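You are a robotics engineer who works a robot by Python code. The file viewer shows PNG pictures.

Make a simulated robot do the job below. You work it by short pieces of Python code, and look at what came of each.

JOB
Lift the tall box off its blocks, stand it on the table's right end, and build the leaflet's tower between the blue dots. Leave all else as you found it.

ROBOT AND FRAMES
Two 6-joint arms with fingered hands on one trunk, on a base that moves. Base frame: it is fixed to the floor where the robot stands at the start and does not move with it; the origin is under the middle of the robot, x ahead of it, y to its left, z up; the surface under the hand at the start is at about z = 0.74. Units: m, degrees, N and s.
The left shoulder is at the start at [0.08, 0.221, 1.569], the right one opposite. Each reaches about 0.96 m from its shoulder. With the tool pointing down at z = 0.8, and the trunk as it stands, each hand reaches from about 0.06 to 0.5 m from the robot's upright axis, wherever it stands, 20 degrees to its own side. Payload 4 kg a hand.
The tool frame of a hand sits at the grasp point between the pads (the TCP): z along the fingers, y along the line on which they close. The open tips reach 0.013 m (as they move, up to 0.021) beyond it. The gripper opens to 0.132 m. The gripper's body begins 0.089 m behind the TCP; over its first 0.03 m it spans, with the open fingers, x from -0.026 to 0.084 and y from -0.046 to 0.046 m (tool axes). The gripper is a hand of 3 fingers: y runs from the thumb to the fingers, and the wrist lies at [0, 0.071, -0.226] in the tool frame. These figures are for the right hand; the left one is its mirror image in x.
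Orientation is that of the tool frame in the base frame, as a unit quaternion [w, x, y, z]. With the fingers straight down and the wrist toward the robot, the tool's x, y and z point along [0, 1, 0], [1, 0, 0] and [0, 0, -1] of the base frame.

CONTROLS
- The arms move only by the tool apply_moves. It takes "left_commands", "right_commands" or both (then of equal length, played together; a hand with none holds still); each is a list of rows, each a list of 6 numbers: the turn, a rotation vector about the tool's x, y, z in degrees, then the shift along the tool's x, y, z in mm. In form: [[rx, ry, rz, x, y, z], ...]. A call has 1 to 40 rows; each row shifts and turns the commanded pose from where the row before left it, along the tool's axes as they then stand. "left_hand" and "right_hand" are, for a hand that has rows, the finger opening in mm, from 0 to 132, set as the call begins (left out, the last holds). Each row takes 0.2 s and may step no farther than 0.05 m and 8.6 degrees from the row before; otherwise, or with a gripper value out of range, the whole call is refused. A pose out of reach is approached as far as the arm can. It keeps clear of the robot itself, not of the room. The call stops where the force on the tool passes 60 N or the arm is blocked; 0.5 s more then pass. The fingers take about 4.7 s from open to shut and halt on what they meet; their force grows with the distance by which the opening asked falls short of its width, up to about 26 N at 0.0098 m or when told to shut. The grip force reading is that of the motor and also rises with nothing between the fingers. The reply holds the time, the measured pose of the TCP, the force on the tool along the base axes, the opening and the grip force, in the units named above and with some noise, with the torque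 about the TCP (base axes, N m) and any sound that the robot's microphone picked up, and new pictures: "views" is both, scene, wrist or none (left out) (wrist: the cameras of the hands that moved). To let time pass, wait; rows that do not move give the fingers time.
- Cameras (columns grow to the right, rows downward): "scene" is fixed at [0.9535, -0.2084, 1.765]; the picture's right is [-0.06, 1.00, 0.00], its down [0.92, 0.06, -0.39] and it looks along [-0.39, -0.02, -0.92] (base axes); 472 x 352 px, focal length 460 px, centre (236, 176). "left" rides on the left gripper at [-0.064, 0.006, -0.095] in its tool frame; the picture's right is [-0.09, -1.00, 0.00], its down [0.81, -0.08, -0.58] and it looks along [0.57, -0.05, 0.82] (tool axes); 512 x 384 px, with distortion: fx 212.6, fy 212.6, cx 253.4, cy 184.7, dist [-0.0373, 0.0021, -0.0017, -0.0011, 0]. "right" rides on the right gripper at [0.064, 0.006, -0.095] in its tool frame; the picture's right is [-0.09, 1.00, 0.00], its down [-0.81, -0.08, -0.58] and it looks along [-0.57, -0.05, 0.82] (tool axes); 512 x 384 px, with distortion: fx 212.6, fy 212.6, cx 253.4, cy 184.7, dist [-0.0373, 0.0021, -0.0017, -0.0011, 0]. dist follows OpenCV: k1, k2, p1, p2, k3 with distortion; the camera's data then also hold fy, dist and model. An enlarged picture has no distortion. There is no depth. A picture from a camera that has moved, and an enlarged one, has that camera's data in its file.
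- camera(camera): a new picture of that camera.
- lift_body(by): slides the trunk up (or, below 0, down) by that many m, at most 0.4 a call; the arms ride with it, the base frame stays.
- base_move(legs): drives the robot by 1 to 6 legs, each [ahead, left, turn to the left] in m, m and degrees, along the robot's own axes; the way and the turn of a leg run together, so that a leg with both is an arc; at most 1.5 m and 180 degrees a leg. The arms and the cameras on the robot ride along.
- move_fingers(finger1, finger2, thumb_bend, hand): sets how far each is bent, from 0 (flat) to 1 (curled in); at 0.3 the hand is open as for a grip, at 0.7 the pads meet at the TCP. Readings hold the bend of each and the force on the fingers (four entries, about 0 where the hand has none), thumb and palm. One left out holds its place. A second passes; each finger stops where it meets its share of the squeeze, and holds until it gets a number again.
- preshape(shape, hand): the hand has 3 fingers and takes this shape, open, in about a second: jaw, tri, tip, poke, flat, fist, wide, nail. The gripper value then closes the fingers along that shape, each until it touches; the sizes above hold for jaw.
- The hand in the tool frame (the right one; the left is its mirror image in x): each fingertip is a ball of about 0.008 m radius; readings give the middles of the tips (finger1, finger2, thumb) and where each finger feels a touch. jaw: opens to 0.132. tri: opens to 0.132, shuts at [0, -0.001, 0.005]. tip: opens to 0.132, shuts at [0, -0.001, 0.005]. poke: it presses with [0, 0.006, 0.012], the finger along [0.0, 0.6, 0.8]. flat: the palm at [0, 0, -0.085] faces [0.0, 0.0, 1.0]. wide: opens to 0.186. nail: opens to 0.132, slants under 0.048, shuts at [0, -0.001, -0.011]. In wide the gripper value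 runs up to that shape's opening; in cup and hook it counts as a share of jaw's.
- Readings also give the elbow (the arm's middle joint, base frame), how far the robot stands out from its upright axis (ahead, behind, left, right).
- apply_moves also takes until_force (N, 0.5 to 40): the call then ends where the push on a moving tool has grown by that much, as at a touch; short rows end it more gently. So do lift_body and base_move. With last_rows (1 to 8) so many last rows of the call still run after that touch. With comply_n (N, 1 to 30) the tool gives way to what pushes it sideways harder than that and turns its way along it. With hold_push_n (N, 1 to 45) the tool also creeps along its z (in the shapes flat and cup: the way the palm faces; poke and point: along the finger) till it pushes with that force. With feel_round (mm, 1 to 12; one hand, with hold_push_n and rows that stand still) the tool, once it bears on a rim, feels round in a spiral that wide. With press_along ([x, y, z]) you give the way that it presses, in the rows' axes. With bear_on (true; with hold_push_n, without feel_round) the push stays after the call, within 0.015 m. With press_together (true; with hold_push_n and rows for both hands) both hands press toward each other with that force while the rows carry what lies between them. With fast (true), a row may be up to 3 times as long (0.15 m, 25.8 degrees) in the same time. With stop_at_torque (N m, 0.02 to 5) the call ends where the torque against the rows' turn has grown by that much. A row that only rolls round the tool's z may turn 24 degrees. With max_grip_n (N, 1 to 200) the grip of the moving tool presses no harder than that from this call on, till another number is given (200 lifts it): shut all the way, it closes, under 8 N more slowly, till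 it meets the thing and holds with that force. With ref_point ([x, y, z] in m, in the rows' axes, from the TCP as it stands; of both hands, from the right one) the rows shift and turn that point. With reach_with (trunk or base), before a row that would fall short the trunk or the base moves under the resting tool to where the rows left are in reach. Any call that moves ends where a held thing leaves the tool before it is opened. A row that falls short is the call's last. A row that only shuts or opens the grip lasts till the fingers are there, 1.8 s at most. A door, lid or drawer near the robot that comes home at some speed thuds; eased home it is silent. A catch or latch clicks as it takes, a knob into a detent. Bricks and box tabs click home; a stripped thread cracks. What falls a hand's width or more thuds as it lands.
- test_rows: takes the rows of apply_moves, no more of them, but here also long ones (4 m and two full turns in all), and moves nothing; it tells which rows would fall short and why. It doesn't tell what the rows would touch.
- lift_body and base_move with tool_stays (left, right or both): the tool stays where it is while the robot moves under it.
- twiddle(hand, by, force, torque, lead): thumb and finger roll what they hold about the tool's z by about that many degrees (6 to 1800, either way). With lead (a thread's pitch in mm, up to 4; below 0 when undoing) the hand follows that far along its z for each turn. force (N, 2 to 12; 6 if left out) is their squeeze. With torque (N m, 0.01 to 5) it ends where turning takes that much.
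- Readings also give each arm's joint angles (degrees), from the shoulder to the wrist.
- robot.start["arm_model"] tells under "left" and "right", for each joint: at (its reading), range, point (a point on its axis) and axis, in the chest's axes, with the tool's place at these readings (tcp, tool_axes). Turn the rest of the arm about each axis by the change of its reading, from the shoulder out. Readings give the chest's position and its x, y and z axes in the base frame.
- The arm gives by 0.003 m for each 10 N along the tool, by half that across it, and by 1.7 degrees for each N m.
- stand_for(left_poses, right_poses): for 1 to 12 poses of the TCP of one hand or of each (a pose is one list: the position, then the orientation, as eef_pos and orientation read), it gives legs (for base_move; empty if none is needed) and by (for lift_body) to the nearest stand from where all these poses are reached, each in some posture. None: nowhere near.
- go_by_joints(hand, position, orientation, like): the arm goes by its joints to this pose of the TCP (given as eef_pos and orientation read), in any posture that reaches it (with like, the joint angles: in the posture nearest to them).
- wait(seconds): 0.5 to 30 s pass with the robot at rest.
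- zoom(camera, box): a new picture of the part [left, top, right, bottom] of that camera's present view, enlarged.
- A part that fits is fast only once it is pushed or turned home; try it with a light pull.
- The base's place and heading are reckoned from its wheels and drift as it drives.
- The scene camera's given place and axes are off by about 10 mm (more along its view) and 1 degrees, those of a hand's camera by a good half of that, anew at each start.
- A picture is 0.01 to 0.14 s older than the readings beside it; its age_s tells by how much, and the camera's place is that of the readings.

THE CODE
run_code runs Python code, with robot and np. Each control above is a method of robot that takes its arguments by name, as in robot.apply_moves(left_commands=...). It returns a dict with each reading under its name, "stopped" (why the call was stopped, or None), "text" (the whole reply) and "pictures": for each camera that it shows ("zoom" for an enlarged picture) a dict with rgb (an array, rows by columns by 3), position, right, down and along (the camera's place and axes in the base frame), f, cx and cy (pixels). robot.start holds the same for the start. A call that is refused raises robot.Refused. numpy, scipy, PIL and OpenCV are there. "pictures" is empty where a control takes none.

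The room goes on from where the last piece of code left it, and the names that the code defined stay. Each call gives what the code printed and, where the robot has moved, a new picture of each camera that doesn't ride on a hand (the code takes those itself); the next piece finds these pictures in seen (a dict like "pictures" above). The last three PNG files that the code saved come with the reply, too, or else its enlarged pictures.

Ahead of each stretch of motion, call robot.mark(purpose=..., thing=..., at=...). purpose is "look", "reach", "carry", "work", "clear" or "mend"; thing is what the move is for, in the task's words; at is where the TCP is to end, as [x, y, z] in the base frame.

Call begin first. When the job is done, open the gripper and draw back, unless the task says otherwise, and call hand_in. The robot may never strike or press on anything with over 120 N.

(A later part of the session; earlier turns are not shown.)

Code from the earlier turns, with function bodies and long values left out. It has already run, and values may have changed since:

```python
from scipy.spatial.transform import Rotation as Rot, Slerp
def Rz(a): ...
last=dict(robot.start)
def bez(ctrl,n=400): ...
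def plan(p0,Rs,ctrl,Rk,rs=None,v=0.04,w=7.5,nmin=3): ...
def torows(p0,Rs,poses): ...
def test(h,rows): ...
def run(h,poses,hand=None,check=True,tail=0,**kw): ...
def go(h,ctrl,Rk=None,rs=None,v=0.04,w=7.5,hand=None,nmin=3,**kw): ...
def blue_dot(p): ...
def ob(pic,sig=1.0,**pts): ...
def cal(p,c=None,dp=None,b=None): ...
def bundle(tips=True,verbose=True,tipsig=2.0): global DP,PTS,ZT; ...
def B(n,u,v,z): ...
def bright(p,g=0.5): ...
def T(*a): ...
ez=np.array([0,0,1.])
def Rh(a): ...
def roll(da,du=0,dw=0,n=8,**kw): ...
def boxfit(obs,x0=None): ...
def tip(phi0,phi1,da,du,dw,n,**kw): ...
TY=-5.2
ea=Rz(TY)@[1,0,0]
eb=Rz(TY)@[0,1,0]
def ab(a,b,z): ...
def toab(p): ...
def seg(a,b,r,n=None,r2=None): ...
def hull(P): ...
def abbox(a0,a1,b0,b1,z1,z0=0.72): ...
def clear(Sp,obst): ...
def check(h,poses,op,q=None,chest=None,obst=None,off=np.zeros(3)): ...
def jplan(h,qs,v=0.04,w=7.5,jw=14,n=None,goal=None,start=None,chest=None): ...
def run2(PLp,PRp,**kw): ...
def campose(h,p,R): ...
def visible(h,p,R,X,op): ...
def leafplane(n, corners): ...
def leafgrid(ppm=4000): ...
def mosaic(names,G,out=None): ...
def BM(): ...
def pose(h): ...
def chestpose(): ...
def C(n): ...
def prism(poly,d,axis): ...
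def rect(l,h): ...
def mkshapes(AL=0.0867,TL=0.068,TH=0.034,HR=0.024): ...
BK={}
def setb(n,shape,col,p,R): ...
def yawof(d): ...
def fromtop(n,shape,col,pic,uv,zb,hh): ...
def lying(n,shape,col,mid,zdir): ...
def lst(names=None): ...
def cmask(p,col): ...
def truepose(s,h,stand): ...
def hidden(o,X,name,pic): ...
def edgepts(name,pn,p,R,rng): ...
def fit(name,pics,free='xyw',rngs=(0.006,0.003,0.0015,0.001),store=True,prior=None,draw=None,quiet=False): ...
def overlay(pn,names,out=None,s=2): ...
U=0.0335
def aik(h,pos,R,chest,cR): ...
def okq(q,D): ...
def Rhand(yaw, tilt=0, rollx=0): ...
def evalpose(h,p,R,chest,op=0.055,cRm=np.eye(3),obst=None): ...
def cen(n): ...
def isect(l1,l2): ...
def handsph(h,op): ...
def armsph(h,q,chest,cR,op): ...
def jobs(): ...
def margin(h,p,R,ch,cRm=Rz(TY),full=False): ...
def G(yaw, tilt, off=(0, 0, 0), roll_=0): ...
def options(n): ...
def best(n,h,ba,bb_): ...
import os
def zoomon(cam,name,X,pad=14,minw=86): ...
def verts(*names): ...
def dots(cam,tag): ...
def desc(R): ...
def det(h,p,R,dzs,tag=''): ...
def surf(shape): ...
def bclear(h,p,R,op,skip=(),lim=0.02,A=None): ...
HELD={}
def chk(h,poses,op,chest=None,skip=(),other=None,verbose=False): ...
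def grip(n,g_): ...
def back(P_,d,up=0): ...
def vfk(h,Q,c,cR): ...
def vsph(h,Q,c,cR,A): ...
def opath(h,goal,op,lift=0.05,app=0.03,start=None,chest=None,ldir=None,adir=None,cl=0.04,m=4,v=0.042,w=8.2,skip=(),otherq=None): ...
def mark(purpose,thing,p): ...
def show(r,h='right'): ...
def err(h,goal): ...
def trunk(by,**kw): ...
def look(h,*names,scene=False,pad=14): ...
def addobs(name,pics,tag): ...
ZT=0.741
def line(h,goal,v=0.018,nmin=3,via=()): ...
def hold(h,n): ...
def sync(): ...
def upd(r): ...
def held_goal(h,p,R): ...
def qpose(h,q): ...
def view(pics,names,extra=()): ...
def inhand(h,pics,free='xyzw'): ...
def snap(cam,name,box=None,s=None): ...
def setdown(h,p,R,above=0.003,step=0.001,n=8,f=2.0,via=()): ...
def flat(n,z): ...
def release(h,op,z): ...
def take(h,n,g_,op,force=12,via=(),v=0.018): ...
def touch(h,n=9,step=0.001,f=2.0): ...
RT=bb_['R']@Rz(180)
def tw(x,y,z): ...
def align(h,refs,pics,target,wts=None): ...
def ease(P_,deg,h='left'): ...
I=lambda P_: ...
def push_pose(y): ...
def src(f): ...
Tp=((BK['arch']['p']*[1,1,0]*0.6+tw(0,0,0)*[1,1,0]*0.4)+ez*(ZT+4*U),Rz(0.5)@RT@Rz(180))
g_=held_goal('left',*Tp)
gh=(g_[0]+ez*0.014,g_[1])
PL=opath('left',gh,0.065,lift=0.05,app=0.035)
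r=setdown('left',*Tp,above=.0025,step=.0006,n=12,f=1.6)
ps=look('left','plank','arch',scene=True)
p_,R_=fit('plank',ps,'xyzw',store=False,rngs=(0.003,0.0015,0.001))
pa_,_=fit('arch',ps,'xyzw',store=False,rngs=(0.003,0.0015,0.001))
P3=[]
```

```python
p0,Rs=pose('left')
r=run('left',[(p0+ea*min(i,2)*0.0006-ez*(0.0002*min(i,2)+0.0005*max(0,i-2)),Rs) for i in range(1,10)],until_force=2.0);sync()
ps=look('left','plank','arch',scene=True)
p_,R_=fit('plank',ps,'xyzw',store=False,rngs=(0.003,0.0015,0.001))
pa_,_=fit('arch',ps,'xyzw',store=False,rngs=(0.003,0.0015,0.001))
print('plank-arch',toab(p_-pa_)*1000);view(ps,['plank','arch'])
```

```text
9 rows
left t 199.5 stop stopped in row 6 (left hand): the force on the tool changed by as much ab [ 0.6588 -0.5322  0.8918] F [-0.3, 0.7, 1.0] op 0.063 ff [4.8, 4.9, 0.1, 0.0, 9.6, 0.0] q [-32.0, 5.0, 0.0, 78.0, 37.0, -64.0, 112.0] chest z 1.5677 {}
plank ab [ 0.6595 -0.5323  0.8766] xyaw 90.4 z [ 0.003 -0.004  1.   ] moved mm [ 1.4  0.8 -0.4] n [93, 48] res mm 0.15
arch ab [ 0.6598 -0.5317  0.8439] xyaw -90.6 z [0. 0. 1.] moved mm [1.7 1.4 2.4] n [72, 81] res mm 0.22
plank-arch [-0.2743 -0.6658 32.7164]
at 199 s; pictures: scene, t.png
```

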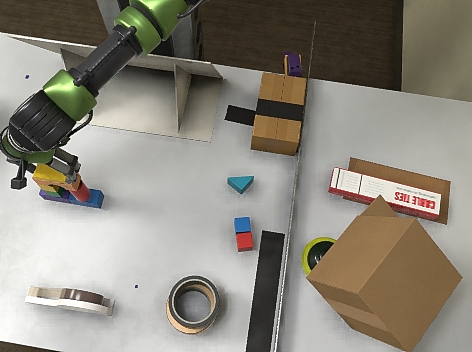

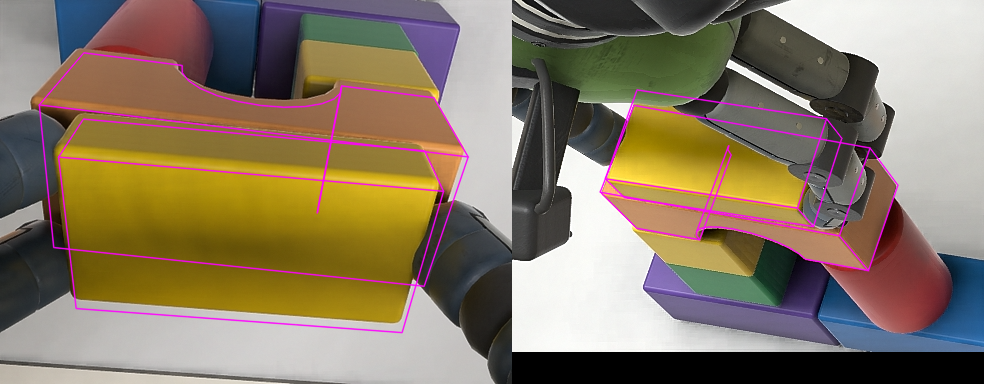

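```python
release('left',82,ZT+4*U)
print(last['left_fingertips'])
ps=look('left','plank','arch',scene=True)
for n in ('plank','arch'):
    fit(n,ps[:1],store=False,rngs=(0.003,0.0015,0.001));fit(n,ps[1:],rngs=(0.003,0.0015,0.001))
view(ps,['plank','arch'])
os.rename('t.png','t1.png')
ps=look(None,'roof',scene=True);fit('roof',ps);view(ps,['roof'])
```

```text
left t 200.6 stop None ab [ 0.6586 -0.5333  0.8924] F [0.0, 0.0, -0.5] op 0.0808 ff [0.0, 0.0, 0.1, 0.0, 0.0, 0.1] q [-32.0, 5.0, 0.0, 78.0, 37.0, -64.0, 112.0] chest z 1.5678 {'left_mean force': [-0.05, 0.28, 0.2]}
[[-0.0116, 0.0474, 0.0054], [0.0115, 0.0484, 0.0047], [-0.0001, -0.0502, 0.004]]
plank ab [ 0.6586 -0.532   0.875 ] xyaw 90.6 z [0. 0. 1.] moved mm [0.9 1.3 0. ] n [87] res mm 0.2
plank ab [ 0.6581 -0.534   0.875 ] xyaw 90.6 z [0. 0. 1.] moved mm [ 0.3 -0.7  0. ] n [50] res mm 0.09
arch ab [ 0.6597 -0.5325  0.8415] xyaw -90.7 z [0. 0. 1.] moved mm [1.6 0.6 0. ] n [89] res mm 0.13
arch ab [ 0.6587 -0.5329  0.8415] xyaw -90.7 z [0. 0. 1.] moved mm [0.6 0.2 0. ] n [69] res mm 0.06
roof ab [ 0.5539 -0.1564  0.7578] xyaw 104.1 z [0.97  0.244 0.   ] moved mm [-0.2  0.4  0. ] n [74] res mm 0.18
at 201 s; pictures: scene, t1.png, t.png
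```

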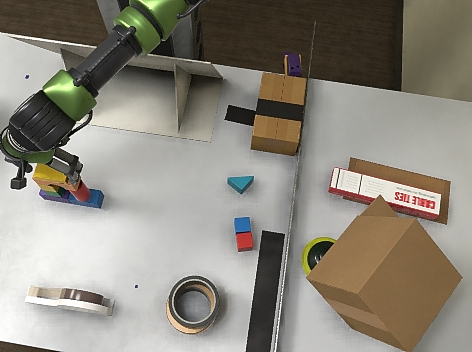

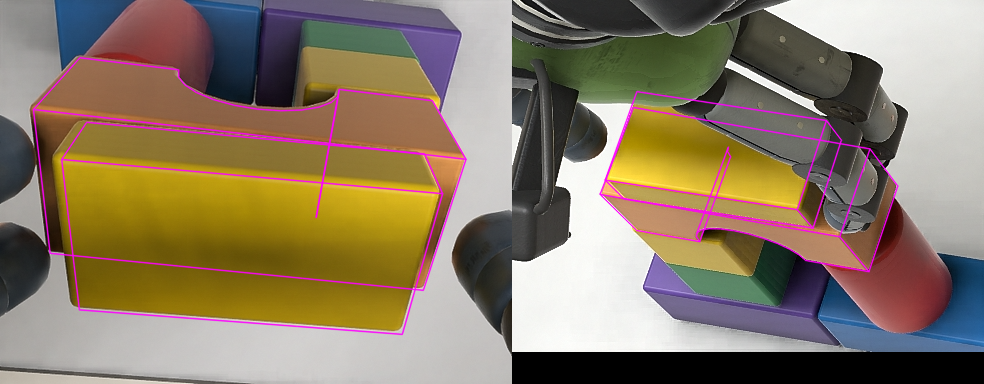

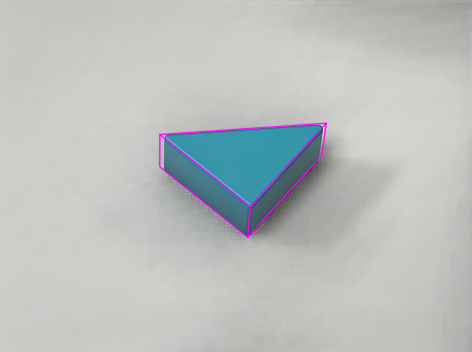

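```python
BK['plank']['p']=ab(0.6579,-0.5332,ZT+4*U)
def roofgrip(rl=4):
    b=BK['roof'];R=Rhand(yawof(b['R'][:,2])-TY,0,rl);m=b['p']*[1,1,0]+b['R'][:,2]*0.01265+ez*(ZT+0.028-0.0206*np.sin(np.radians(rl)))
    return m-R@[0,0,0.0045],R
det('left',*roofgrip(),[0],'pick');det('left',*back(roofgrip(),0.04),[0],'hover')
for (a,b) in [(0.60,-0.27),(0.62,-0.30),(0.64,-0.30),(0.66,-0.28),(0.66,-0.32)]:
  for y in (-30,-60,-90,-110):
    d=-Rz(y+TY)[:,0]
    det('left',ab(a,b,0.773),Rhand(y,0,-42),[0],f'tip {a} {b}')
    det('left',ab(a,b,0.7585),Rhand(y,0,0),[0],f'                 regrip')
```

```text
pick y14: [0 e50 w-102 r-4 c40] 
hover y14: [0 e64 w-111 r-4 c43] 
tip 0.6 -0.27 y-30: [0 e74 w-57 r-38 c-28] 
                 regrip y-30: [0 e47 w-95 r-17 c45] 
tip 0.6 -0.27 y-60: [0 e69 w-59 r-75 c-6] 
                 regrip y-60: [0 e53 w-88 r-37 c35] 
tip 0.6 -0.27 y-90: [0 e61 w-60 r-106 c20] 
                 regrip y-90: [0 e59 w-77 r-57 c23] 
tip 0.6 -0.27 y-110: [0 e55 w-60 r-123 c31] 
                 regrip y-110: [0 e63 w-66 r-70 c6] 
tip 0.62 -0.3 y-30: [0 e72 w-58 r-30 c-9] 
                 regrip y-30: [0 e39 w-93 r-13 c60] 
tip 0.62 -0.3 y-60: [0 e67 w-59 r-68 c9] 
                 regrip y-60: [0 e45 w-88 r-34 c47] 
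tip 0.62 -0.3 y-90: [0 e59 w-60 r-99 c25] 
                 regrip y-90: [0 e53 w-78 r-54 c26] 
tip 0.62 -0.3 y-110: [0 e52 w-59 r-118 c44] 
                 regrip y-110: [0 e58 w-68 r-67 c22] 
tip 0.64 -0.3 y-30: [0 e70 w-58 r-30 c-5] 
                 regrip y-30: [0 e31 w-89 r-13 c71] 
tip 0.64 -0.3 y-60: [0 e64 w-59 r-68 c9] 
                 regrip y-60: [0 e39 w-86 r-33 c60] 
tip 0.64 -0.3 y-90: [0 e55 w-59 r-99 c35] 
                 regrip y-90: [0 e48 w-77 r-54 c44] 
tip 0.64 -0.3 y-110: [0 e46 w-58 r-117 c50] 
                 regrip y-110: [0 e54 w-67 r-67 c25] 
tip 0.66 -0.28 y-30: [0 e67 w-58 r-34 c9] 
                 regrip y-30: [0 e14 w-82 r-14 c74] 
tip 0.66 -0.28 y-60: [0 e60 w-59 r-71 c24] 
                 regrip y-60: [0 e33 w-83 r-35 c68] 
tip 0.66 -0.28 y-90: [0 e49 w-58 r-102 c46] 
                 regrip y-90: [0 e45 w-74 r-56 c47] 
tip 0.66 -0.28 y-110: [0 e39 w-55 r-120 c62] 
                 regrip y-110: [0 e51 w-64 r-70 c38] 
tip 0.66 -0.32 y-30: [0 e67 w-58 r-25 c9] 
                 regrip y-30: 
tip 0.66 -0.32 y-60: [0 e61 w-59 r-63 c24] 
                 regrip y-60: [0 e26 w-82 r-30 c74] 
tip 0.66 -0.32 y-90: [0 e50 w-58 r-95 c45] 
                 regrip y-90: [0 e41 w-76 r-51 c52] 
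tip 0.66 -0.32 y-110: [0 e41 w-56 r-114 c60] 
                 regrip y-110: [0 e48 w-67 r-65 c45]
at 201 s; pictures: none, as the robot has not moved
```

```python
GL=back(roofgrip(),0.035)
PL=opath('left',GL,0.082,lift=0.04,app=0.03)
chk('left',PL,0.081,verbose=True)
cl=[min(list(bclear('left',p,R,0.081).values())+[99]) for p,R in PL];print(cl)
assert min(cl)>=4
mark('reach','teal roof',roofgrip()[0])
run('left',PL);err('left',GL)
ps=look('left','roof',scene=True)
for p_ in ps: fit('roof',[p_],store=False)
fit('roof',ps[:1]);view(ps,['roof'])
```

```text
1 [ 0.6594 -0.5343  0.9046] [-32.   5.   0.  79.  36. -66. 113.]
2 [ 0.6672 -0.5255  0.9273] [-30.   5.   0.  84.  36. -70. 113.]
3 [ 0.691  -0.4957  0.9385] [-24.   5.   0.  86.  39. -73. 108.]
4 [ 0.7121 -0.4619  0.9411] [-18.   5.   0.  86.  42. -76. 101.]
5 [ 0.7254 -0.4247  0.9373] [-12.   5.   0.  85.  45. -79.  92.]
6 [ 0.7202 -0.3898  0.9228] [ -8.   4.   0.  83.  44. -85.  83.]
7 [ 0.706  -0.3642  0.9077] [ -5.   4.   0.  81.  41. -90.  75.]
8 [ 0.6908 -0.3375  0.8952] [ -3.   3.   0.  81.  37. -95.  66.]
9 [ 0.6745 -0.3087  0.8843] [   0.    2.    0.   81.   34. -100.   56.]
10 [ 0.6556 -0.2794  0.873 ] [   4.    0.    0.   80.   29. -104.   45.]
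11 [ 0.6354 -0.2504  0.8602] [   8.   -1.    0.   80.   23. -107.   34.]
12 [ 0.6183 -0.2217  0.8481] [  12.   -1.    0.   78.   17. -109.   22.]
13 [ 0.6051 -0.1932  0.8388] [  15.   -1.    0.   76.    9. -111.   11.]
14 [ 0.5908 -0.1664  0.829 ] [  17.    1.    0.   72.    2. -111.    1.]
15 [ 0.5773 -0.1531  0.8171] [  19.    3.    0.   67.   -3. -111.   -4.]
16 [ 0.5689 -0.1527  0.807 ] [  19.    4.    0.   63.   -4. -111.   -5.]
left 16 rows Dmax 0.6512 w -111.0 -66.0 r -5.0 113.0 dq 12.0 clear mm {'plank': (8, 1), 'arch': (17, 1)}
[8.1, 99, 99, 99, 99, 99, 99, 99, 99, 99, 99, 99, 99, 99, 99, 99]
16 rows
left t 204.4 stop None ab [ 0.5697 -0.1536  0.8072] F [0.8, 0.1, 0.4] op 0.0808 ff [0.1, 0.0, 0.0, 0.0, 0.0, 0.0] q [19.0, 3.0, 0.0, 64.0, -4.0, -111.0, -5.0] chest z 1.5677 {}
  err mm [ 0.8 -1.   0.2] deg [-0.2  0.  -0.3]
roof ab [ 0.5538 -0.1563  0.7578] xyaw 104.2 z [0.969 0.246 0.   ] moved mm [-0.2  0.1  0. ] n [87] res mm 0.1
roof ab [ 0.5539 -0.1564  0.7578] xyaw 104.1 z [0.97  0.244 0.   ] moved mm [0. 0. 0.] n [0] res mm 0.0
roof ab [ 0.5538 -0.1563  0.7578] xyaw 104.2 z [0.969 0.246 0.   ] moved mm [-0.2  0.1  0. ] n [87] res mm 0.1
at 204 s; pictures: scene, t.png
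```

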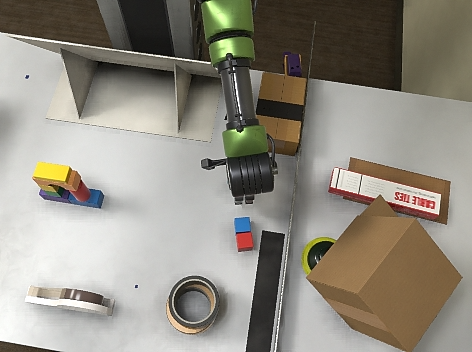

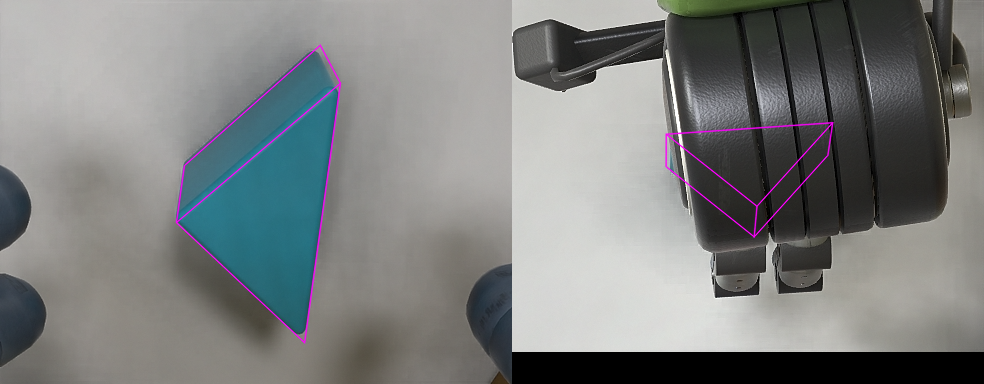

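```python
def tob(n,P_):b=BK[n];return b['R'].T@(P_[0]-b['p']),b['R'].T@P_[1]
ps=take('left','roof',tob('roof',roofgrip()),48,force=7);view(ps,['roof']);print(last['left_fingertips'])
p,R=pose('left');b=BK['roof'];print(((np.array(last['left_fingertips'])@R.T+p-b['p'])@b['R']*1000).round(1))
```

```text
left 4 rows Dmax 0.6791 w -110.0 -103.0 r -5.0 -4.0 dq 4.0 clear mm {'table': (16, 4)}
4 rows
left t 205.9 stop None ab [ 0.5662 -0.1525  0.772 ] F [-0.7, 0.1, -0.4] op 0.0471 ff [0.0, 0.1, 0.0, 0.0, 0.0, 0.1] q [19.0, 7.0, 0.0, 53.0, -4.0, -103.0, -5.0] chest z 1.5677 {}
  err mm [-0.1  0.7 -0.1] deg [-0.   0.1 -0.3]
left t 207.4 stop None ab [ 0.5663 -0.152   0.7718] F [0.0, -0.2, 0.2] op 0.0249 ff [2.0, 1.4, 0.0, 0.0, 3.3, 0.0] q [19.0, 7.0, 0.0, 52.0, -4.0, -103.0, -5.0] chest z 1.5676 {'left_mean force': [0.13, -0.22, -0.2]}
[[-0.007, 0.0136, 0.0055], [0.0068, 0.0143, 0.0053], [0.0002, -0.0144, 0.0036]]
roof ab [ 0.5533 -0.1556  0.7578] xyaw 104.8 z [0.967 0.256 0.   ] moved mm [-0.4  0.7  0. ] n [80] res mm 0.1
  in tool [ -0.3 -12.6  15.1]
[[-0.0114, 0.019, 0.0049], [0.0123, 0.0188, 0.0054], [0.0004, -0.0209, 0.0031]]
[[-11.5   8.   32.1]
 [ 12.2   7.4  32.2]
 [  0.9  12.5  -7.4]]
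at 207 s; pictures: scene, t.png
```

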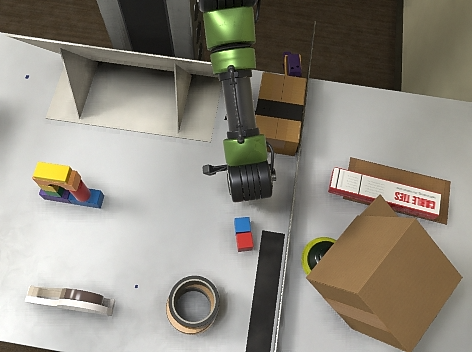

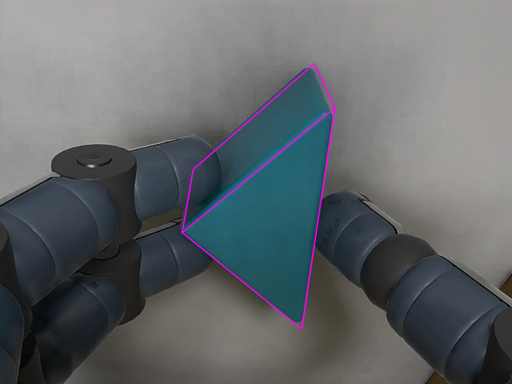

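```python
def tipped(edge,zyaw,th):
    z=Rz(zyaw+TY)[:,0];R=np.stack([np.cross(ez,z),ez,z],1);R=Rot.from_rotvec(np.cross(ez,-z)*np.radians(th)).as_matrix()@R
    return edge+R[:,1]*U/2,R
Tt=tipped(ab(0.66,-0.295,ZT+0.002),-90,46);print(toab(Tt[1][:,1]),toab(Tt[1][:,2]))
g_=held_goal('left',*Tt);print(toab(g_[0]),desc(g_[1]),toab(-g_[1][:,2]))
PL=opath('left',g_,0.025,lift=0.025,app=0.02,cl=0.03)
chk('left',PL,0.025,verbose=True)
p0,Rs=pose('left')
PL2=plan(p0,Rs,[p0+ez*0.035,(p0+g_[0])/2+ez*0.04,g_[0]+ez*0.035,g_[0]],[Rs,g_[1],g_[1]],rs=[0,0.08,0.93,1],v=0.03,w=8.2)
chk('left',PL2,0.025,verbose=True)
```

```text
[-0.      0.7193  0.6947] [ 0.     -0.6947  0.7193]
[ 0.6602 -0.2822  0.7743] y-91 [0.0011 0.6686 0.7436]
1 [ 0.5669 -0.1522  0.7834] [  19.    6.    0.   56.   -4. -106.   -5.]
2 [ 0.5716 -0.158   0.7953] [  18.    4.    0.   61.   -4. -107.   -9.]
3 [ 0.5784 -0.1679  0.7974] [  17.    3.    0.   64.   -5. -106.  -16.]
4 [ 0.5844 -0.1779  0.798 ] [  16.    2.    0.   65.   -6. -104.  -22.]
5 [ 0.59   -0.188   0.7991] [  15.    1.    0.   67.   -7. -102.  -29.]
6 [ 0.5961 -0.1979  0.8016] [ 14.  -0.   0.  69.  -7. -99. -35.]
7 [ 0.6035 -0.2078  0.8052] [ 13.  -1.   0.  70.  -8. -97. -41.]
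8 [ 0.6115 -0.2175  0.8075] [ 13.  -1.   0.  71.  -8. -94. -48.]
9 [ 0.6186 -0.2267  0.8071] [ 12.  -1.   0.  71.  -7. -90. -54.]
10 [ 0.6247 -0.2354  0.8047] [ 12.  -1.   0.  70.  -7. -86. -61.]
11 [ 0.6302 -0.2436  0.8003] [ 12.  -0.   0.  68.  -6. -82. -67.]
12 [ 0.6357 -0.2516  0.7946] [ 12.   1.   0.  65.  -5. -77. -74.]
13 [ 0.6416 -0.26    0.7906] [ 12.   2.   0.  63.  -3. -73. -81.]
14 [ 0.6479 -0.2684  0.79  ] [ 11.   3.   0.  61.  -2. -69. -88.]
15 [ 0.6545 -0.2762  0.7896] [ 11.   4.   0.  59.   0. -65. -96.]
16 [ 0.6591 -0.2809  0.7843] [  11.    6.    0.   56.    2.  -62. -101.]
17 [ 0.6602 -0.2822  0.7743] [  10.    7.    0.   51.    2.  -58. -102.]
left 17 rows Dmax 0.6793 w -107.0 -58.0 r -102.0 -5.0 dq 7.0 clear mm {'table': (8, 17), 'held-table': (2, 17)}
1 [ 0.5672 -0.1529  0.7816] [  19.    6.    0.   55.   -3. -105.   -4.]
2 [ 0.5702 -0.1571  0.792 ] [  18.    5.    0.   60.   -4. -107.   -8.]
3 [ 0.5755 -0.1646  0.7998] [  17.    2.    0.   64.   -6. -107.  -15.]
4 [ 0.582  -0.1735  0.8047] [  16.    1.    0.   67.   -7. -105.  -22.]
5 [ 0.5888 -0.1831  0.8075] [  15.   -0.    0.   70.   -8. -103.  -28.]
6 [ 0.5958 -0.1928  0.8092] [  14.   -1.    0.   71.   -9. -101.  -35.]
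7 [ 0.6029 -0.2026  0.8101] [ 13.  -2.   0.  72.  -9. -98. -41.]
8 [ 0.6099 -0.2124  0.8105] [ 13.  -2.   0.  72.  -9. -94. -48.]
9 [ 0.617  -0.2222  0.8107] [ 12.  -2.   0.  73.  -9. -91. -54.]
10 [ 0.6241 -0.2321  0.8106] [ 12.  -2.   0.  72.  -8. -87. -61.]
11 [ 0.6311 -0.2419  0.81  ] [ 11.  -1.   0.  71.  -7. -83. -68.]
12 [ 0.6382 -0.2516  0.8087] [ 11.  -1.   0.  70.  -6. -79. -75.]
13 [ 0.645  -0.2612  0.806 ] [ 11.   0.   0.  68.  -4. -75. -82.]
14 [ 0.6515 -0.2702  0.8013] [ 10.   2.   0.  65.  -2. -70. -89.]
15 [ 0.6568 -0.2776  0.7934] [ 11.   4.   0.  60.   1. -65. -98.]
16 [ 0.6595 -0.2813  0.7839] [  11.    6.    0.   55.    2.  -61. -102.]
17 [ 0.6602 -0.2822  0.7743] [  10.    7.    0.   51.    2.  -58. -102.]
left 17 rows Dmax 0.6793 w -107.0 -58.0 r -102.0 -4.0 dq 8.0 clear mm {'table': (8, 17), 'held-table': (2, 17)}
at 207 s; pictures: none, as the robot has not moved
```

```python
mark('carry','teal roof',g_[0])
run('left',PL2);err('left',g_);sync()
ps=look('left','roof',scene=True,pad=25)
fit('roof',ps,'xyzuvw');hold('left','roof');view(ps,['roof'])
p,R=pose('left');b=BK['roof'];T_=np.array(last['left_fingertips'])@R.T+p;print(((T_-b['p'])@b['R']*1000).round(1),[toab(t) for t in T_],verts('roof')[:,2].min()-ZT)
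```

```text
17 rows
left t 211.4 stop None ab [ 0.6602 -0.2825  0.7735] F [-0.1, -0.1, -0.6] op 0.0227 ff [3.2, 2.9, 0.0, 0.1, 6.0, 0.0] q [11.0, 6.0, 0.0, 53.0, 2.0, -59.0, -102.0] chest z 1.5677 {}
  err mm [ 0.1 -0.3 -0.8] deg [0.1 0.  0.3]
roof ab [ 0.66   -0.2831  0.7552] xyaw 0.6 z [ 0.006 -0.69   0.724] moved mm [-0.4 -0.1  1.4] n [57, 41] res mm 0.09
[[-11.2   6.9  31. ]
 [ 12.5   6.2  31.1]
 [  0.6  10.9  -7.9]] [array([ 0.6489, -0.2996,  0.7823]), array([ 0.6726, -0.3   ,  0.782 ]), array([ 0.6604, -0.2697,  0.757 ])] 0.0025856535228105937
at 211 s; pictures: scene, t.png
```

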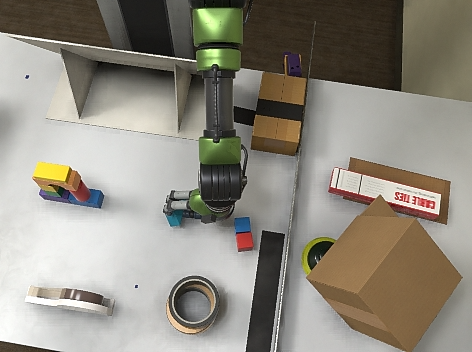

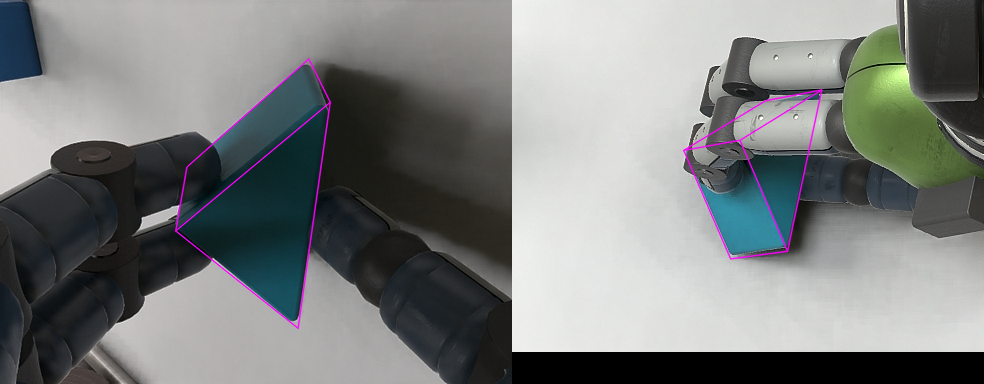

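```python
p0,Rs=pose('left')
PL=[(p0-ez*0.0005,Rs)]*2+[(p0-ez*0.0005+(ez*0.002+eb*0.0016)*i,Rs) for i in range(1,7)]
mark('work','teal roof',PL[-1][0])
run('left',PL,hand=66);del HELD['left']
setb('roof','roof','teal',ab(0.66,-0.278,ZT),Rz(TY+0.6))
ps=look('left','roof',scene=True,pad=25)
for p_ in ps: fit('roof',[p_],store=False)
fit('roof',ps);view(ps,['roof'])
```

```text
8 rows
left t 216.1 stop None ab [ 0.6622 -0.2704  0.7868] F [-1.0, -0.7, 5.1] op 0.0745 ff [0.0, 0.0, 0.1, 0.0, 5.2, 0.0] q [12.0, 5.0, 0.0, 57.0, 2.0, -62.0, -104.0] chest z 1.5676 {}
roof ab [ 0.6603 -0.2603  0.741 ] xyaw 0.5 z [0. 0. 1.] moved mm [ 0.3 17.7  0. ] n [22] res mm 0.03
roof ab [ 0.6611 -0.278   0.741 ] xyaw -0.1 z [0. 0. 1.] moved mm [ 1.1 -0.   0. ] n [8] res mm 0.02
roof ab [ 0.6604 -0.2597  0.741 ] xyaw 0.9 z [0. 0. 1.] moved mm [ 0.4 18.3  0. ] n [21, 0] res mm 0.02
at 216 s; pictures: scene, t.png
```

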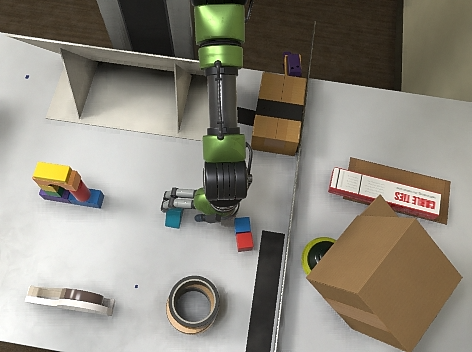

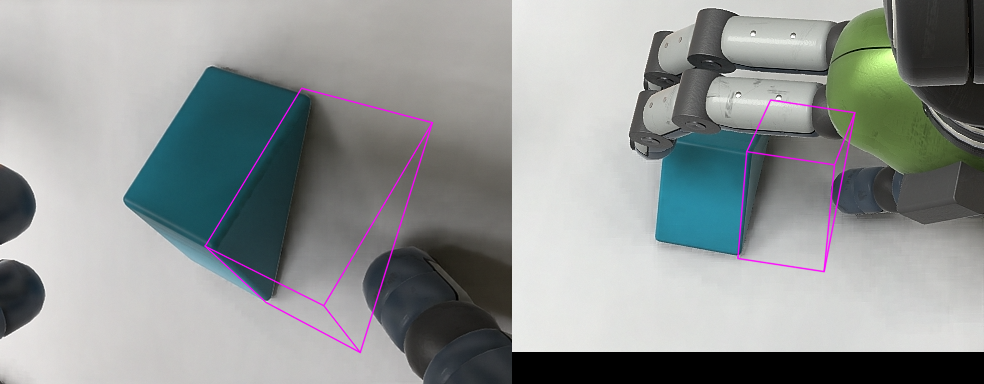

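```python
setb('roof','roof','teal',ab(0.6603,-0.2938,ZT),Rz(TY+0.6))
for p_ in ps: fit('roof',[p_],store=False)
fit('roof',ps);view(ps,['roof'])
print(last['text'])
p,R=pose('left');T_=np.array(last['left_fingertips'])@R.T+p;print([toab(t) for t in T_])
grf=G(-90,0,(0,0,.013));gl=grip('roof',grf);print(toab(gl[0]),desc(gl[1]))
PL=plan(p,R,[p+ez*0.008-eb*0.004,gl[0]+ez*0.012,gl[0]],[gl[1]],v=0.012,w=7)
chk('left',PL,0.070,verbose=True)
print([bclear('left',*x,0.066) for x in PL])
```

```text
roof ab [ 0.66   -0.2905  0.741 ] xyaw -1.0 z [0. 0. 1.] moved mm [-0.3  3.3  0. ] n [74] res mm 0.14
roof ab [ 0.6609 -0.2952  0.741 ] xyaw 6.1 z [0. 0. 1.] moved mm [ 0.6 -1.4  0. ] n [47] res mm 0.3
roof ab [ 0.6603 -0.291   0.741 ] xyaw -2.3 z [0. 0. 1.] moved mm [0.  2.8 0. ] n [72, 42] res mm 0.33
t: 0.0
left_eef_pos: [0.6219, 0.1103, 0.9862]
left_orientation: [-0.001, 0.707, 0.707, 0.0]
left_contact_force: [-0.2, -0.1, -0.2]
left_wrist_torque: [0.0, 0.02, 0.0]
left_opening: 0.132
left_grasp_force: 0.0
left_shape: jaw
left_bend: [0.3, 0.3, 0.3]
left_finger forces: [0.0, 0.0, 0.0, 0.0, 0.0, 0.0]
left_fingertips: [[-0.0125, 0.0738, 0.0052], [0.0113, 0.0738, 0.0041], [0.0005, -0.0737, 0.0041]]
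left_joint angles: [-10.1, 46.1, 0.0, 29.4, 7.1, -114.8, 10.8]
left_elbow: [0.3706, 0.1697, 1.334]
right_eef_pos: [0.551, -0.401, 0.9405]
right_orientation: [-0.001, 0.707, 0.707, -0.001]
right_contact_force: [0.3, 0.2, 0.4]
right_wrist_torque: [0.01, 0.01, 0.02]
right_opening: 0.1317
right_grasp_force: 0.1
right_shape: jaw
right_bend: [0.3, 0.3, 0.3]
right_finger forces: [0.0, 0.0, 0.1, 0.0, 0.1, 0.1]
right_fingertips: [[0.0115, 0.0745, 0.0052], [-0.0125, 0.0741, 0.005], [0.0002, -0.0751, 0.0038]]
right_joint angles: [18.4, 33.7, 0.0, 44.3, -13.0, -115.7, -20.1]
right_elbow: [0.3073, -0.2944, 1.2802]
trunk travel left (down, up): [-0.821, 0.019]
robot x, y, heading: [0.0002, -0.0002, -0.0]
stands out: [0.753, 0.29, 0.303, 0.451]
chest position: [0.0059, -0.0012, 1.5677]
chest axes: [[1.0, 0.0, -0.0035], [0.0, 1.0, 0.0008], [0.0035, -0.0008, 1.0]]
[array([ 0.6491, -0.3048,  0.8095]), array([ 0.6738, -0.3038,  0.8107]), array([ 0.663 , -0.2343,  0.7501])]
[ 0.6603 -0.291   0.7585] y-92
1 [ 0.6619 -0.272   0.7883] [  10.    5.    0.   58.   -1.  -62. -101.]
2 [ 0.6616 -0.276   0.787 ] [  7.   4.   0.  60.  -6. -63. -95.]
3 [ 0.6613 -0.2806  0.7823] [  2.   3.   0.  61. -14. -64. -87.]
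4 [ 0.6609 -0.2844  0.7769] [ -4.   3.   0.  61. -21. -66. -79.]
5 [ 0.6607 -0.2875  0.7711] [ -9.   5.   0.  58. -28. -68. -71.]
6 [ 0.6605 -0.2899  0.765 ] [-14.   7.   0.  54. -34. -71. -64.]
7 [ 0.6604 -0.2909  0.7607] [-17.   9.   0.  49. -38. -73. -59.]
8 [ 0.6603 -0.291   0.7585] [-18.  10.   0.  46. -40. -74. -57.]
left 8 rows Dmax 0.6897 w -74.0 -62.0 r -101.0 -57.0 dq 8.0 clear mm {'table': (5, 8), 'roof': (17, 5)}
[{}, {}, {'roof': 19.6}, {'roof': 16.1}, {'roof': 15.0}, {'roof': 15.5}, {'roof': 16.2}, {'roof': 16.3}]
at 216 s; pictures: t.png
```

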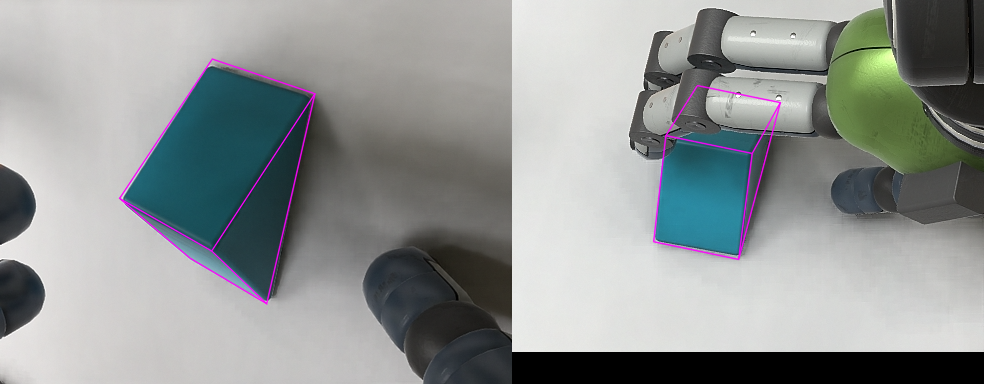

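```python
fit('roof',ps[:1]);gl=grip('roof',grf)
PL=plan(p,R,[p+ez*0.010-eb*0.002,gl[0]+ez*0.018,gl[0]+ez*0.008],[gl[1]],v=0.012,w=7.5)
chk('left',PL,0.056)
mark('reach','teal roof',gl[0])
run('left',PL,hand=56);print(last['left_fingertips'])
ps=look('left','roof',scene=True,pad=25)
for p_ in ps: fit('roof',[p_],store=False)
fit('roof',ps[:1]);view(ps,['roof'])
```

```text
roof ab [ 0.66   -0.2905  0.741 ] xyaw -1.0 z [0. 0. 1.] moved mm [-0.4  0.5  0. ] n [74] res mm 0.13
left 8 rows Dmax 0.6835 w -76.0 -62.0 r -101.0 -57.0 dq 8.0 clear mm {'table': (13, 8), 'roof': (11, 7)}
8 rows
left t 218.6 stop None ab [ 0.6586 -0.2918  0.7655] F [-0.4, 0.3, 0.3] op 0.0554 ff [0.0, 0.1, 0.0, 0.1, 0.0, 0.1] q [-18.0, 8.0, 0.0, 52.0, -39.0, -76.0, -57.0] chest z 1.5684 {}
[[-0.0118, 0.0353, 0.0053], [0.0117, 0.0353, 0.0046], [-0.0001, -0.0368, 0.0038]]
roof ab [ 0.6599 -0.2915  0.741 ] xyaw -1.1 z [0. 0. 1.] moved mm [-0.  -0.9  0. ] n [66] res mm 0.13
roof ab [ 0.6609 -0.2951  0.741 ] xyaw 6.0 z [0. 0. 1.] moved mm [ 0.9 -4.6  0. ] n [49] res mm 0.34
roof ab [ 0.6599 -0.2915  0.741 ] xyaw -1.1 z [0. 0. 1.] moved mm [-0.  -0.9  0. ] n [66] res mm 0.13
at 219 s; pictures: scene, t.png
```

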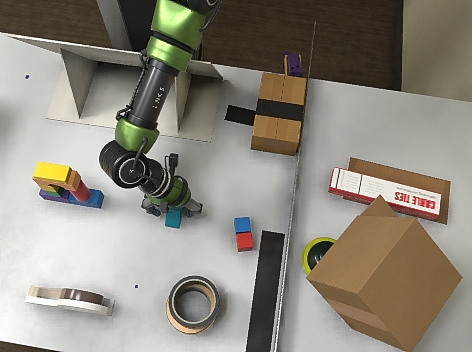

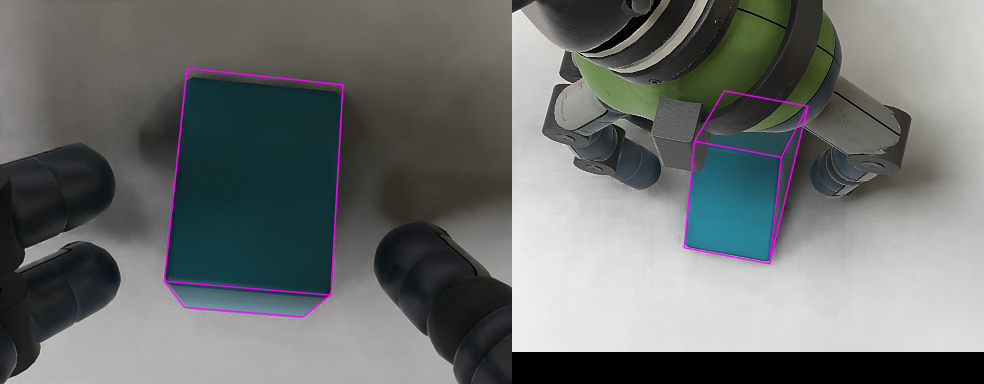

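```python
ps=take('left','roof',grf,50,force=9);view(ps,['roof'])
Tr=(ab(0.6583,-0.533,ZT+4.5*U),Rz(0.5)@RT)
g_=held_goal('left',*Tr);print(toab(g_[0]),desc(g_[1]))
gh=(g_[0]+ez*0.014,g_[1])
PL=opath('left',gh,0.033,lift=0.05,app=0.035)
chk('left',PL,0.033,verbose=True)
```

```text
left 3 rows Dmax 0.6904 w -75.0 -74.0 r -56.0 -55.0 dq 2.0 clear mm {'table': (5, 3)}
3 rows
left t 219.6 stop None ab [ 0.6594 -0.2923  0.7573] F [-0.1, 0.5, -0.1] op 0.0492 ff [0.0, 0.0, 0.1, 0.0, 0.0, 0.0] q [-18.0, 10.0, 0.0, 47.0, -40.0, -75.0, -55.0] chest z 1.5684 {}
  err mm [-0.5 -0.8 -1.2] deg [0.2 0.  0.1]
left t 221.1 stop None ab [ 0.6594 -0.2922  0.7572] F [0.0, 0.3, 0.5] op 0.0305 ff [4.1, 3.8, 0.0, 0.0, 8.1, 0.1] q [-18.0, 10.0, 0.0, 47.0, -40.0, -75.0, -55.0] chest z 1.5684 {'left_mean force': [-0.14, -0.15, 0.08]}
[[-0.0117, 0.0166, 0.0055], [0.0113, 0.018, 0.005], [-0.0007, -0.0168, 0.0036]]
roof ab [ 0.6599 -0.2924  0.741 ] xyaw -2.3 z [0. 0. 1.] moved mm [-0. -1.  0.] n [69] res mm 0.16
  in tool [ 0.2  1.  15.9]
[ 0.6593 -0.5328  0.9076] y182
1 [ 0.6605 -0.2915  0.7671] [-18.   9.   0.  49. -40. -76. -57.]
2 [ 0.6612 -0.2933  0.7903] [-19.   6.   0.  58. -39. -80. -61.]
3 [ 0.6625 -0.3102  0.8225] [-21.   2.   0.  69. -38. -83. -68.]
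4 [ 0.663  -0.3307  0.842 ] [-23.  -0.   0.  76. -38. -81. -73.]
5 [ 0.6628 -0.3507  0.8605] [-25.  -3.   0.  82. -37. -79. -79.]
6 [ 0.6622 -0.3701  0.8829] [-27.  -5.   0.  88. -36. -77. -84.]
7 [ 0.6622 -0.39    0.9092] [-28.  -7.   0.  95. -33. -74. -89.]
8 [ 0.6627 -0.4117  0.9313] [-30.  -8.   0.  98. -32. -73. -95.]
9 [ 0.6625 -0.4325  0.9437] [ -32.   -7.    0.  100.  -31.  -71. -100.]
10 [ 0.6607 -0.4496  0.9465] [ -34.   -8.    0.  100.  -29.  -66. -105.]
11 [ 0.6578 -0.4638  0.943 ] [ -34.   -9.    0.  100.  -27.  -59. -109.]
12 [ 0.6569 -0.4816  0.9392] [ -36.   -8.    0.   99.  -26.  -56. -114.]
13 [ 0.6586 -0.4998  0.9397] [ -39.   -5.    0.   96.  -28.  -58. -119.]
14 [ 0.6598 -0.518   0.9407] [ -43.   -1.    0.   92.  -30.  -62. -123.]
15 [ 0.6597 -0.5304  0.9344] [ -45.    2.    0.   88.  -32.  -64. -124.]
16 [ 0.6593 -0.5328  0.9216] [ -46.    3.    0.   85.  -33.  -63. -123.]
left 16 rows Dmax 0.6839 w -83.0 -56.0 r -124.0 -57.0 dq 11.0 clear mm {'table': (13, 1), 'held-table': (10, 1), 'arm': (30, 16), 'plank': (18, 16), 'held-plank': (14, 16)}
at 221 s; pictures: scene, t.png
```

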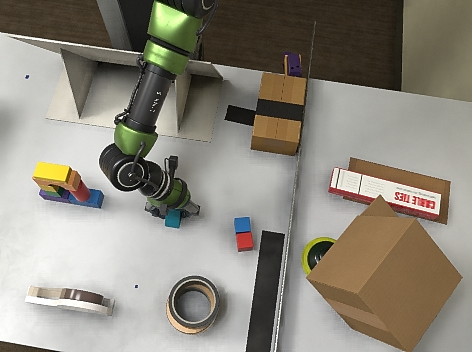

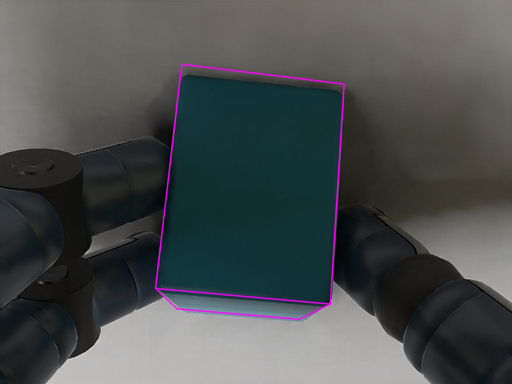

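```python
c,cR=chestpose();q=aik('left',*g_,c,cR)[0];S_=armsph('left',q,c,cR,0.033);So=armsph('right',last['right_joint angles'],c,cR,0.05)
D_=np.linalg.norm(S_[:,None,:3]-So[None,:,:3],axis=2)-S_[:,None,3]-So[None,:,3];i,j=np.unravel_index(D_.argmin(),D_.shape);print(D_.min(),toab(S_[i,:3]),S_[i,3],toab(So[j,:3]),So[j,3])
print(test('left',torows(*pose('left'),PL+[g_])))
```

```text
0.03480721841378533 [ 0.5875 -0.5351  1.1329] 0.063 [ 0.6045 -0.677   1.195 ] 0.058
{'stopped': None, 'text': 'every row is in reach\nleft fingertips at the last pose, as now bent (base frame): [[0.585, -0.573, 0.904], [0.583, -0.597, 0.904], [0.63, -0.588, 0.905]]', 'every row is in reach': '', 'left fingertips at the last pose, as now bent (base frame)': [[0.585, -0.573, 0.904], [0.583, -0.597, 0.904], [0.63, -0.588, 0.905]], 'pictures': {}}
at 221 s; pictures: scene
```

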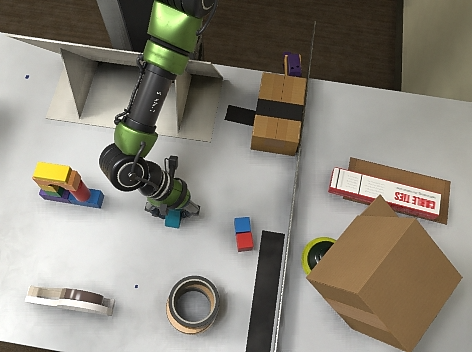

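```python
mark('carry','teal roof',g_[0])
run('left',PL);err('left',gh);sync()
ps=look('left','roof','plank','arch',scene=True)
align('left',['plank','arch'],ps,Tr);view(ps,['roof','plank','arch'])
```

```text
16 rows
left t 224.9 stop None ab [ 0.6591 -0.5325  0.9242] F [0.3, -0.3, -0.1] op 0.0309 ff [4.0, 4.1, 0.0, 0.0, 8.0, 0.1] q [-46.0, 3.0, 0.0, 86.0, -32.0, -63.0, -124.0] chest z 1.5684 {}
  err mm [-0.1  0.3  2.6] deg [-0.1  0.4 -0.2]
roof ab [ 0.6584 -0.5328  0.9073] xyaw -89.4 z [0.006 0.001 1.   ] moved mm [0.1 0.  0. ] n [83] res mm 0.18
plank ab [ 0.6567 -0.5349  0.875 ] xyaw 90.6 z [0. 0. 1.] moved mm [-1.2 -1.7  0. ] n [18] res mm 0.2
arch ab [ 0.6583 -0.5315  0.8415] xyaw -90.7 z [0. 0. 1.] moved mm [-0.4  1.4  0. ] n [52] res mm 0.05
roof ab [ 0.6587 -0.5342  0.9073] xyaw -88.7 z [0.006 0.001 1.   ] moved mm [ 0.4 -1.4  0. ] n [64] res mm 0.12
plank ab [ 0.658  -0.5335  0.875 ] xyaw 90.6 z [0. 0. 1.] moved mm [ 0.1 -0.3  0. ] n [44] res mm 0.09
arch ab [ 0.6587 -0.5328  0.8415] xyaw -90.7 z [0. 0. 1.] moved mm [-0.   0.1  0. ] n [71] res mm 0.13
to go mm [array([ -0.9,  -0.4, -15.6]), array([ -0.3,   1.1, -15.6])] turn [ 0.1 -0.3 -0.4]
at 225 s; pictures: scene, t.png
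```

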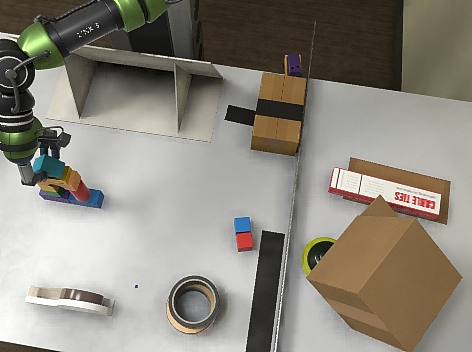

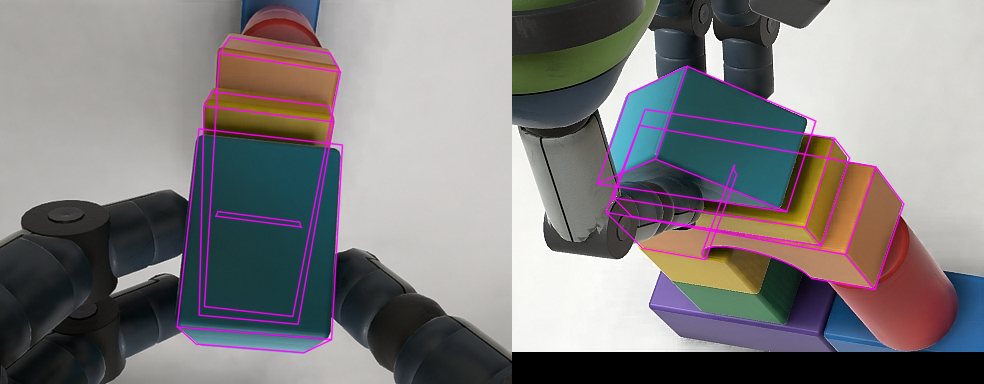

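```python
g_=held_goal('left',*Tr);run('left',line('left',(g_[0]+ez*0.003,g_[1]),v=0.008));err('left',g_);sync()
ps=look('left','roof','plank','arch',scene=True)
align('left',['plank','arch'],ps,Tr);view(ps,['roof','plank','arch'])
```

```text
4 rows
left t 226.1 stop None ab [ 0.6585 -0.5324  0.9105] F [-0.1, 0.8, -0.1] op 0.0309 ff [4.1, 4.0, 0.0, 0.0, 8.0, 0.0] q [-46.0, 2.0, 0.0, 84.0, -33.0, -61.0, -123.0] chest z 1.5684 {}
  err mm [-0.1 -0.1  2.9] deg [ 0.1 -0.1  0. ]
roof ab [ 0.6573 -0.5323  0.8944] xyaw -89.6 z [-0.002 -0.001  1.   ] moved mm [-0.4  0.5  0. ] n [83] res mm 0.23
plank ab [ 0.6569 -0.5334  0.875 ] xyaw 90.6 z [0. 0. 1.] moved mm [-1.  -0.2  0. ] n [22] res mm 0.24
arch ab [ 0.6581 -0.5309  0.8415] xyaw -90.7 z [0. 0. 1.] moved mm [-0.6  2.   0. ] n [52] res mm 0.02
roof ab [ 0.6578 -0.5341  0.8944] xyaw -89.2 z [-0.002 -0.001  1.   ] moved mm [ 0.  -1.3  0. ] n [65] res mm 0.12
plank ab [ 0.6579 -0.5334  0.875 ] xyaw 90.6 z [0. 0. 1.] moved mm [ 0.  -0.2  0. ] n [37] res mm 0.1
arch ab [ 0.6587 -0.5328  0.8415] xyaw -90.7 z [0. 0. 1.] moved mm [-0.   0.1  0. ] n [64] res mm 0.13
to go mm [array([ 0.2,  0.2, -2.7]), array([ 0.5,  1. , -2.7])] turn [-0.1  0.1 -0. ]
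at 226 s; pictures: scene, t.png
```

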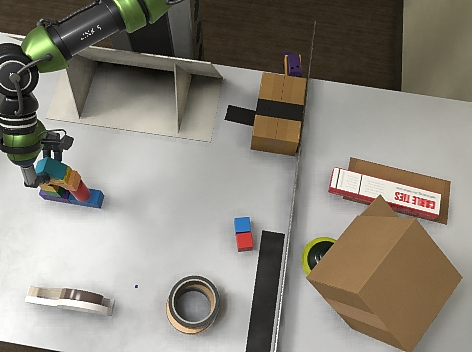

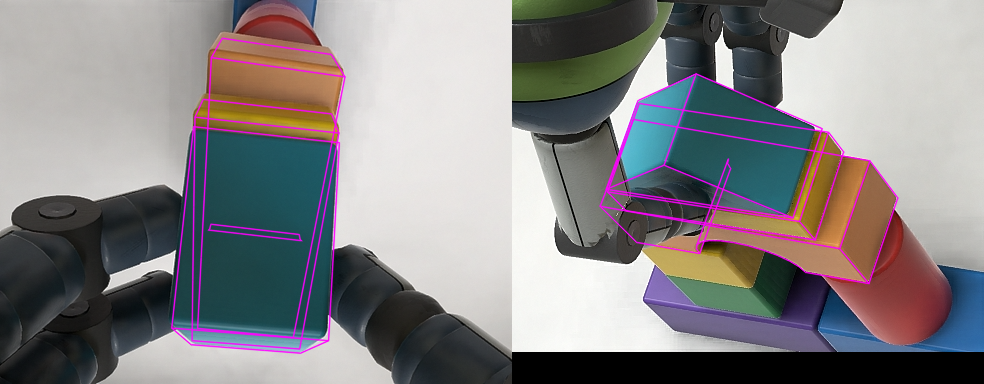

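```python
p0,Rs=pose('left')
r=run('left',[(p0+(ea*0.0003+eb*0.0005)-ez*0.0006*i,Rs) for i in range(1,13)],until_force=2.0);sync()
ps=look('left','roof','plank','arch',scene=True)
print(toab(BK['roof']['p']),ZT+4.5*U)
sv=dict(BK['roof']);flat('roof',ZT+4.5*U)
for p_ in ps: fit('roof',[p_],store=False,rngs=(0.003,0.0015,0.001))
view(ps,['roof','plank']);BK['roof'].update(sv)
```

```text
12 rows
left t 227.6 stop stopped in row 5 (left hand): the force on the tool changed by as much ab [ 0.6579 -0.5313  0.9098] F [-0.3, 0.0, 0.6] op 0.0308 ff [4.9, 3.9, 0.1, 0.0, 8.5, 0.0] q [-46.0, 3.0, 0.0, 84.0, -33.0, -61.0, -123.0] chest z 1.5683 {}
[ 0.6584 -0.5334  0.8937] 0.89175
roof ab [ 0.6579 -0.5326  0.8918] xyaw -89.2 z [0. 0. 1.] moved mm [-0.5  0.8  0. ] n [93] res mm 0.75
roof ab [ 0.658  -0.5348  0.8918] xyaw -88.9 z [0. 0. 1.] moved mm [-0.4 -1.4  0. ] n [64] res mm 0.09
at 228 s; pictures: scene, t.png
```

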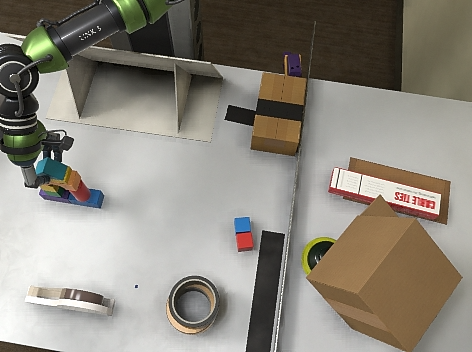

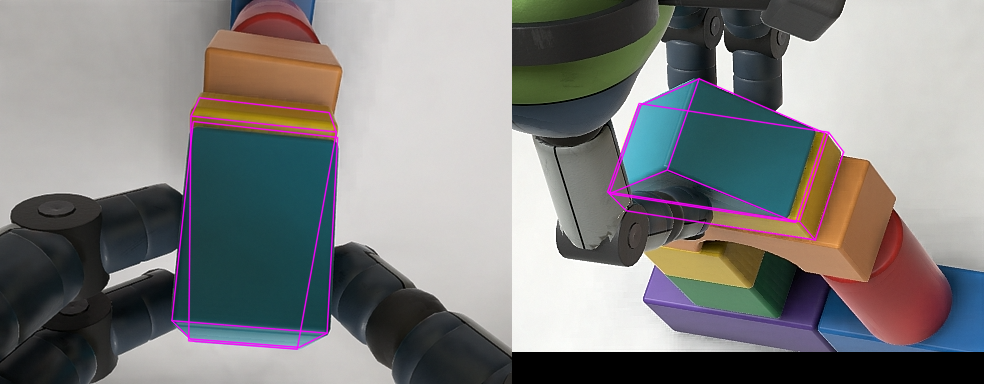

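```python
r=upd(robot.wait(seconds=0.8));show(r,'left');print(r['left_wrist_torque'])
snap('scene','z',[25,145,104,204])
```

```text
left t 228.4 stop None ab [ 0.6589 -0.5334  0.9094] F [-0.3, 0.3, 0.6] op 0.0308 ff [5.1, 4.0, 0.0, 0.0, 8.6, 0.0] q [-46.0, 3.0, 0.0, 84.0, -33.0, -61.0, -123.0] chest z 1.5677 {'left_mean force': [-0.08, 0.13, 0.61]}
[0.0, 0.04, 0.01]
at 228 s; pictures: scene, z.png
```

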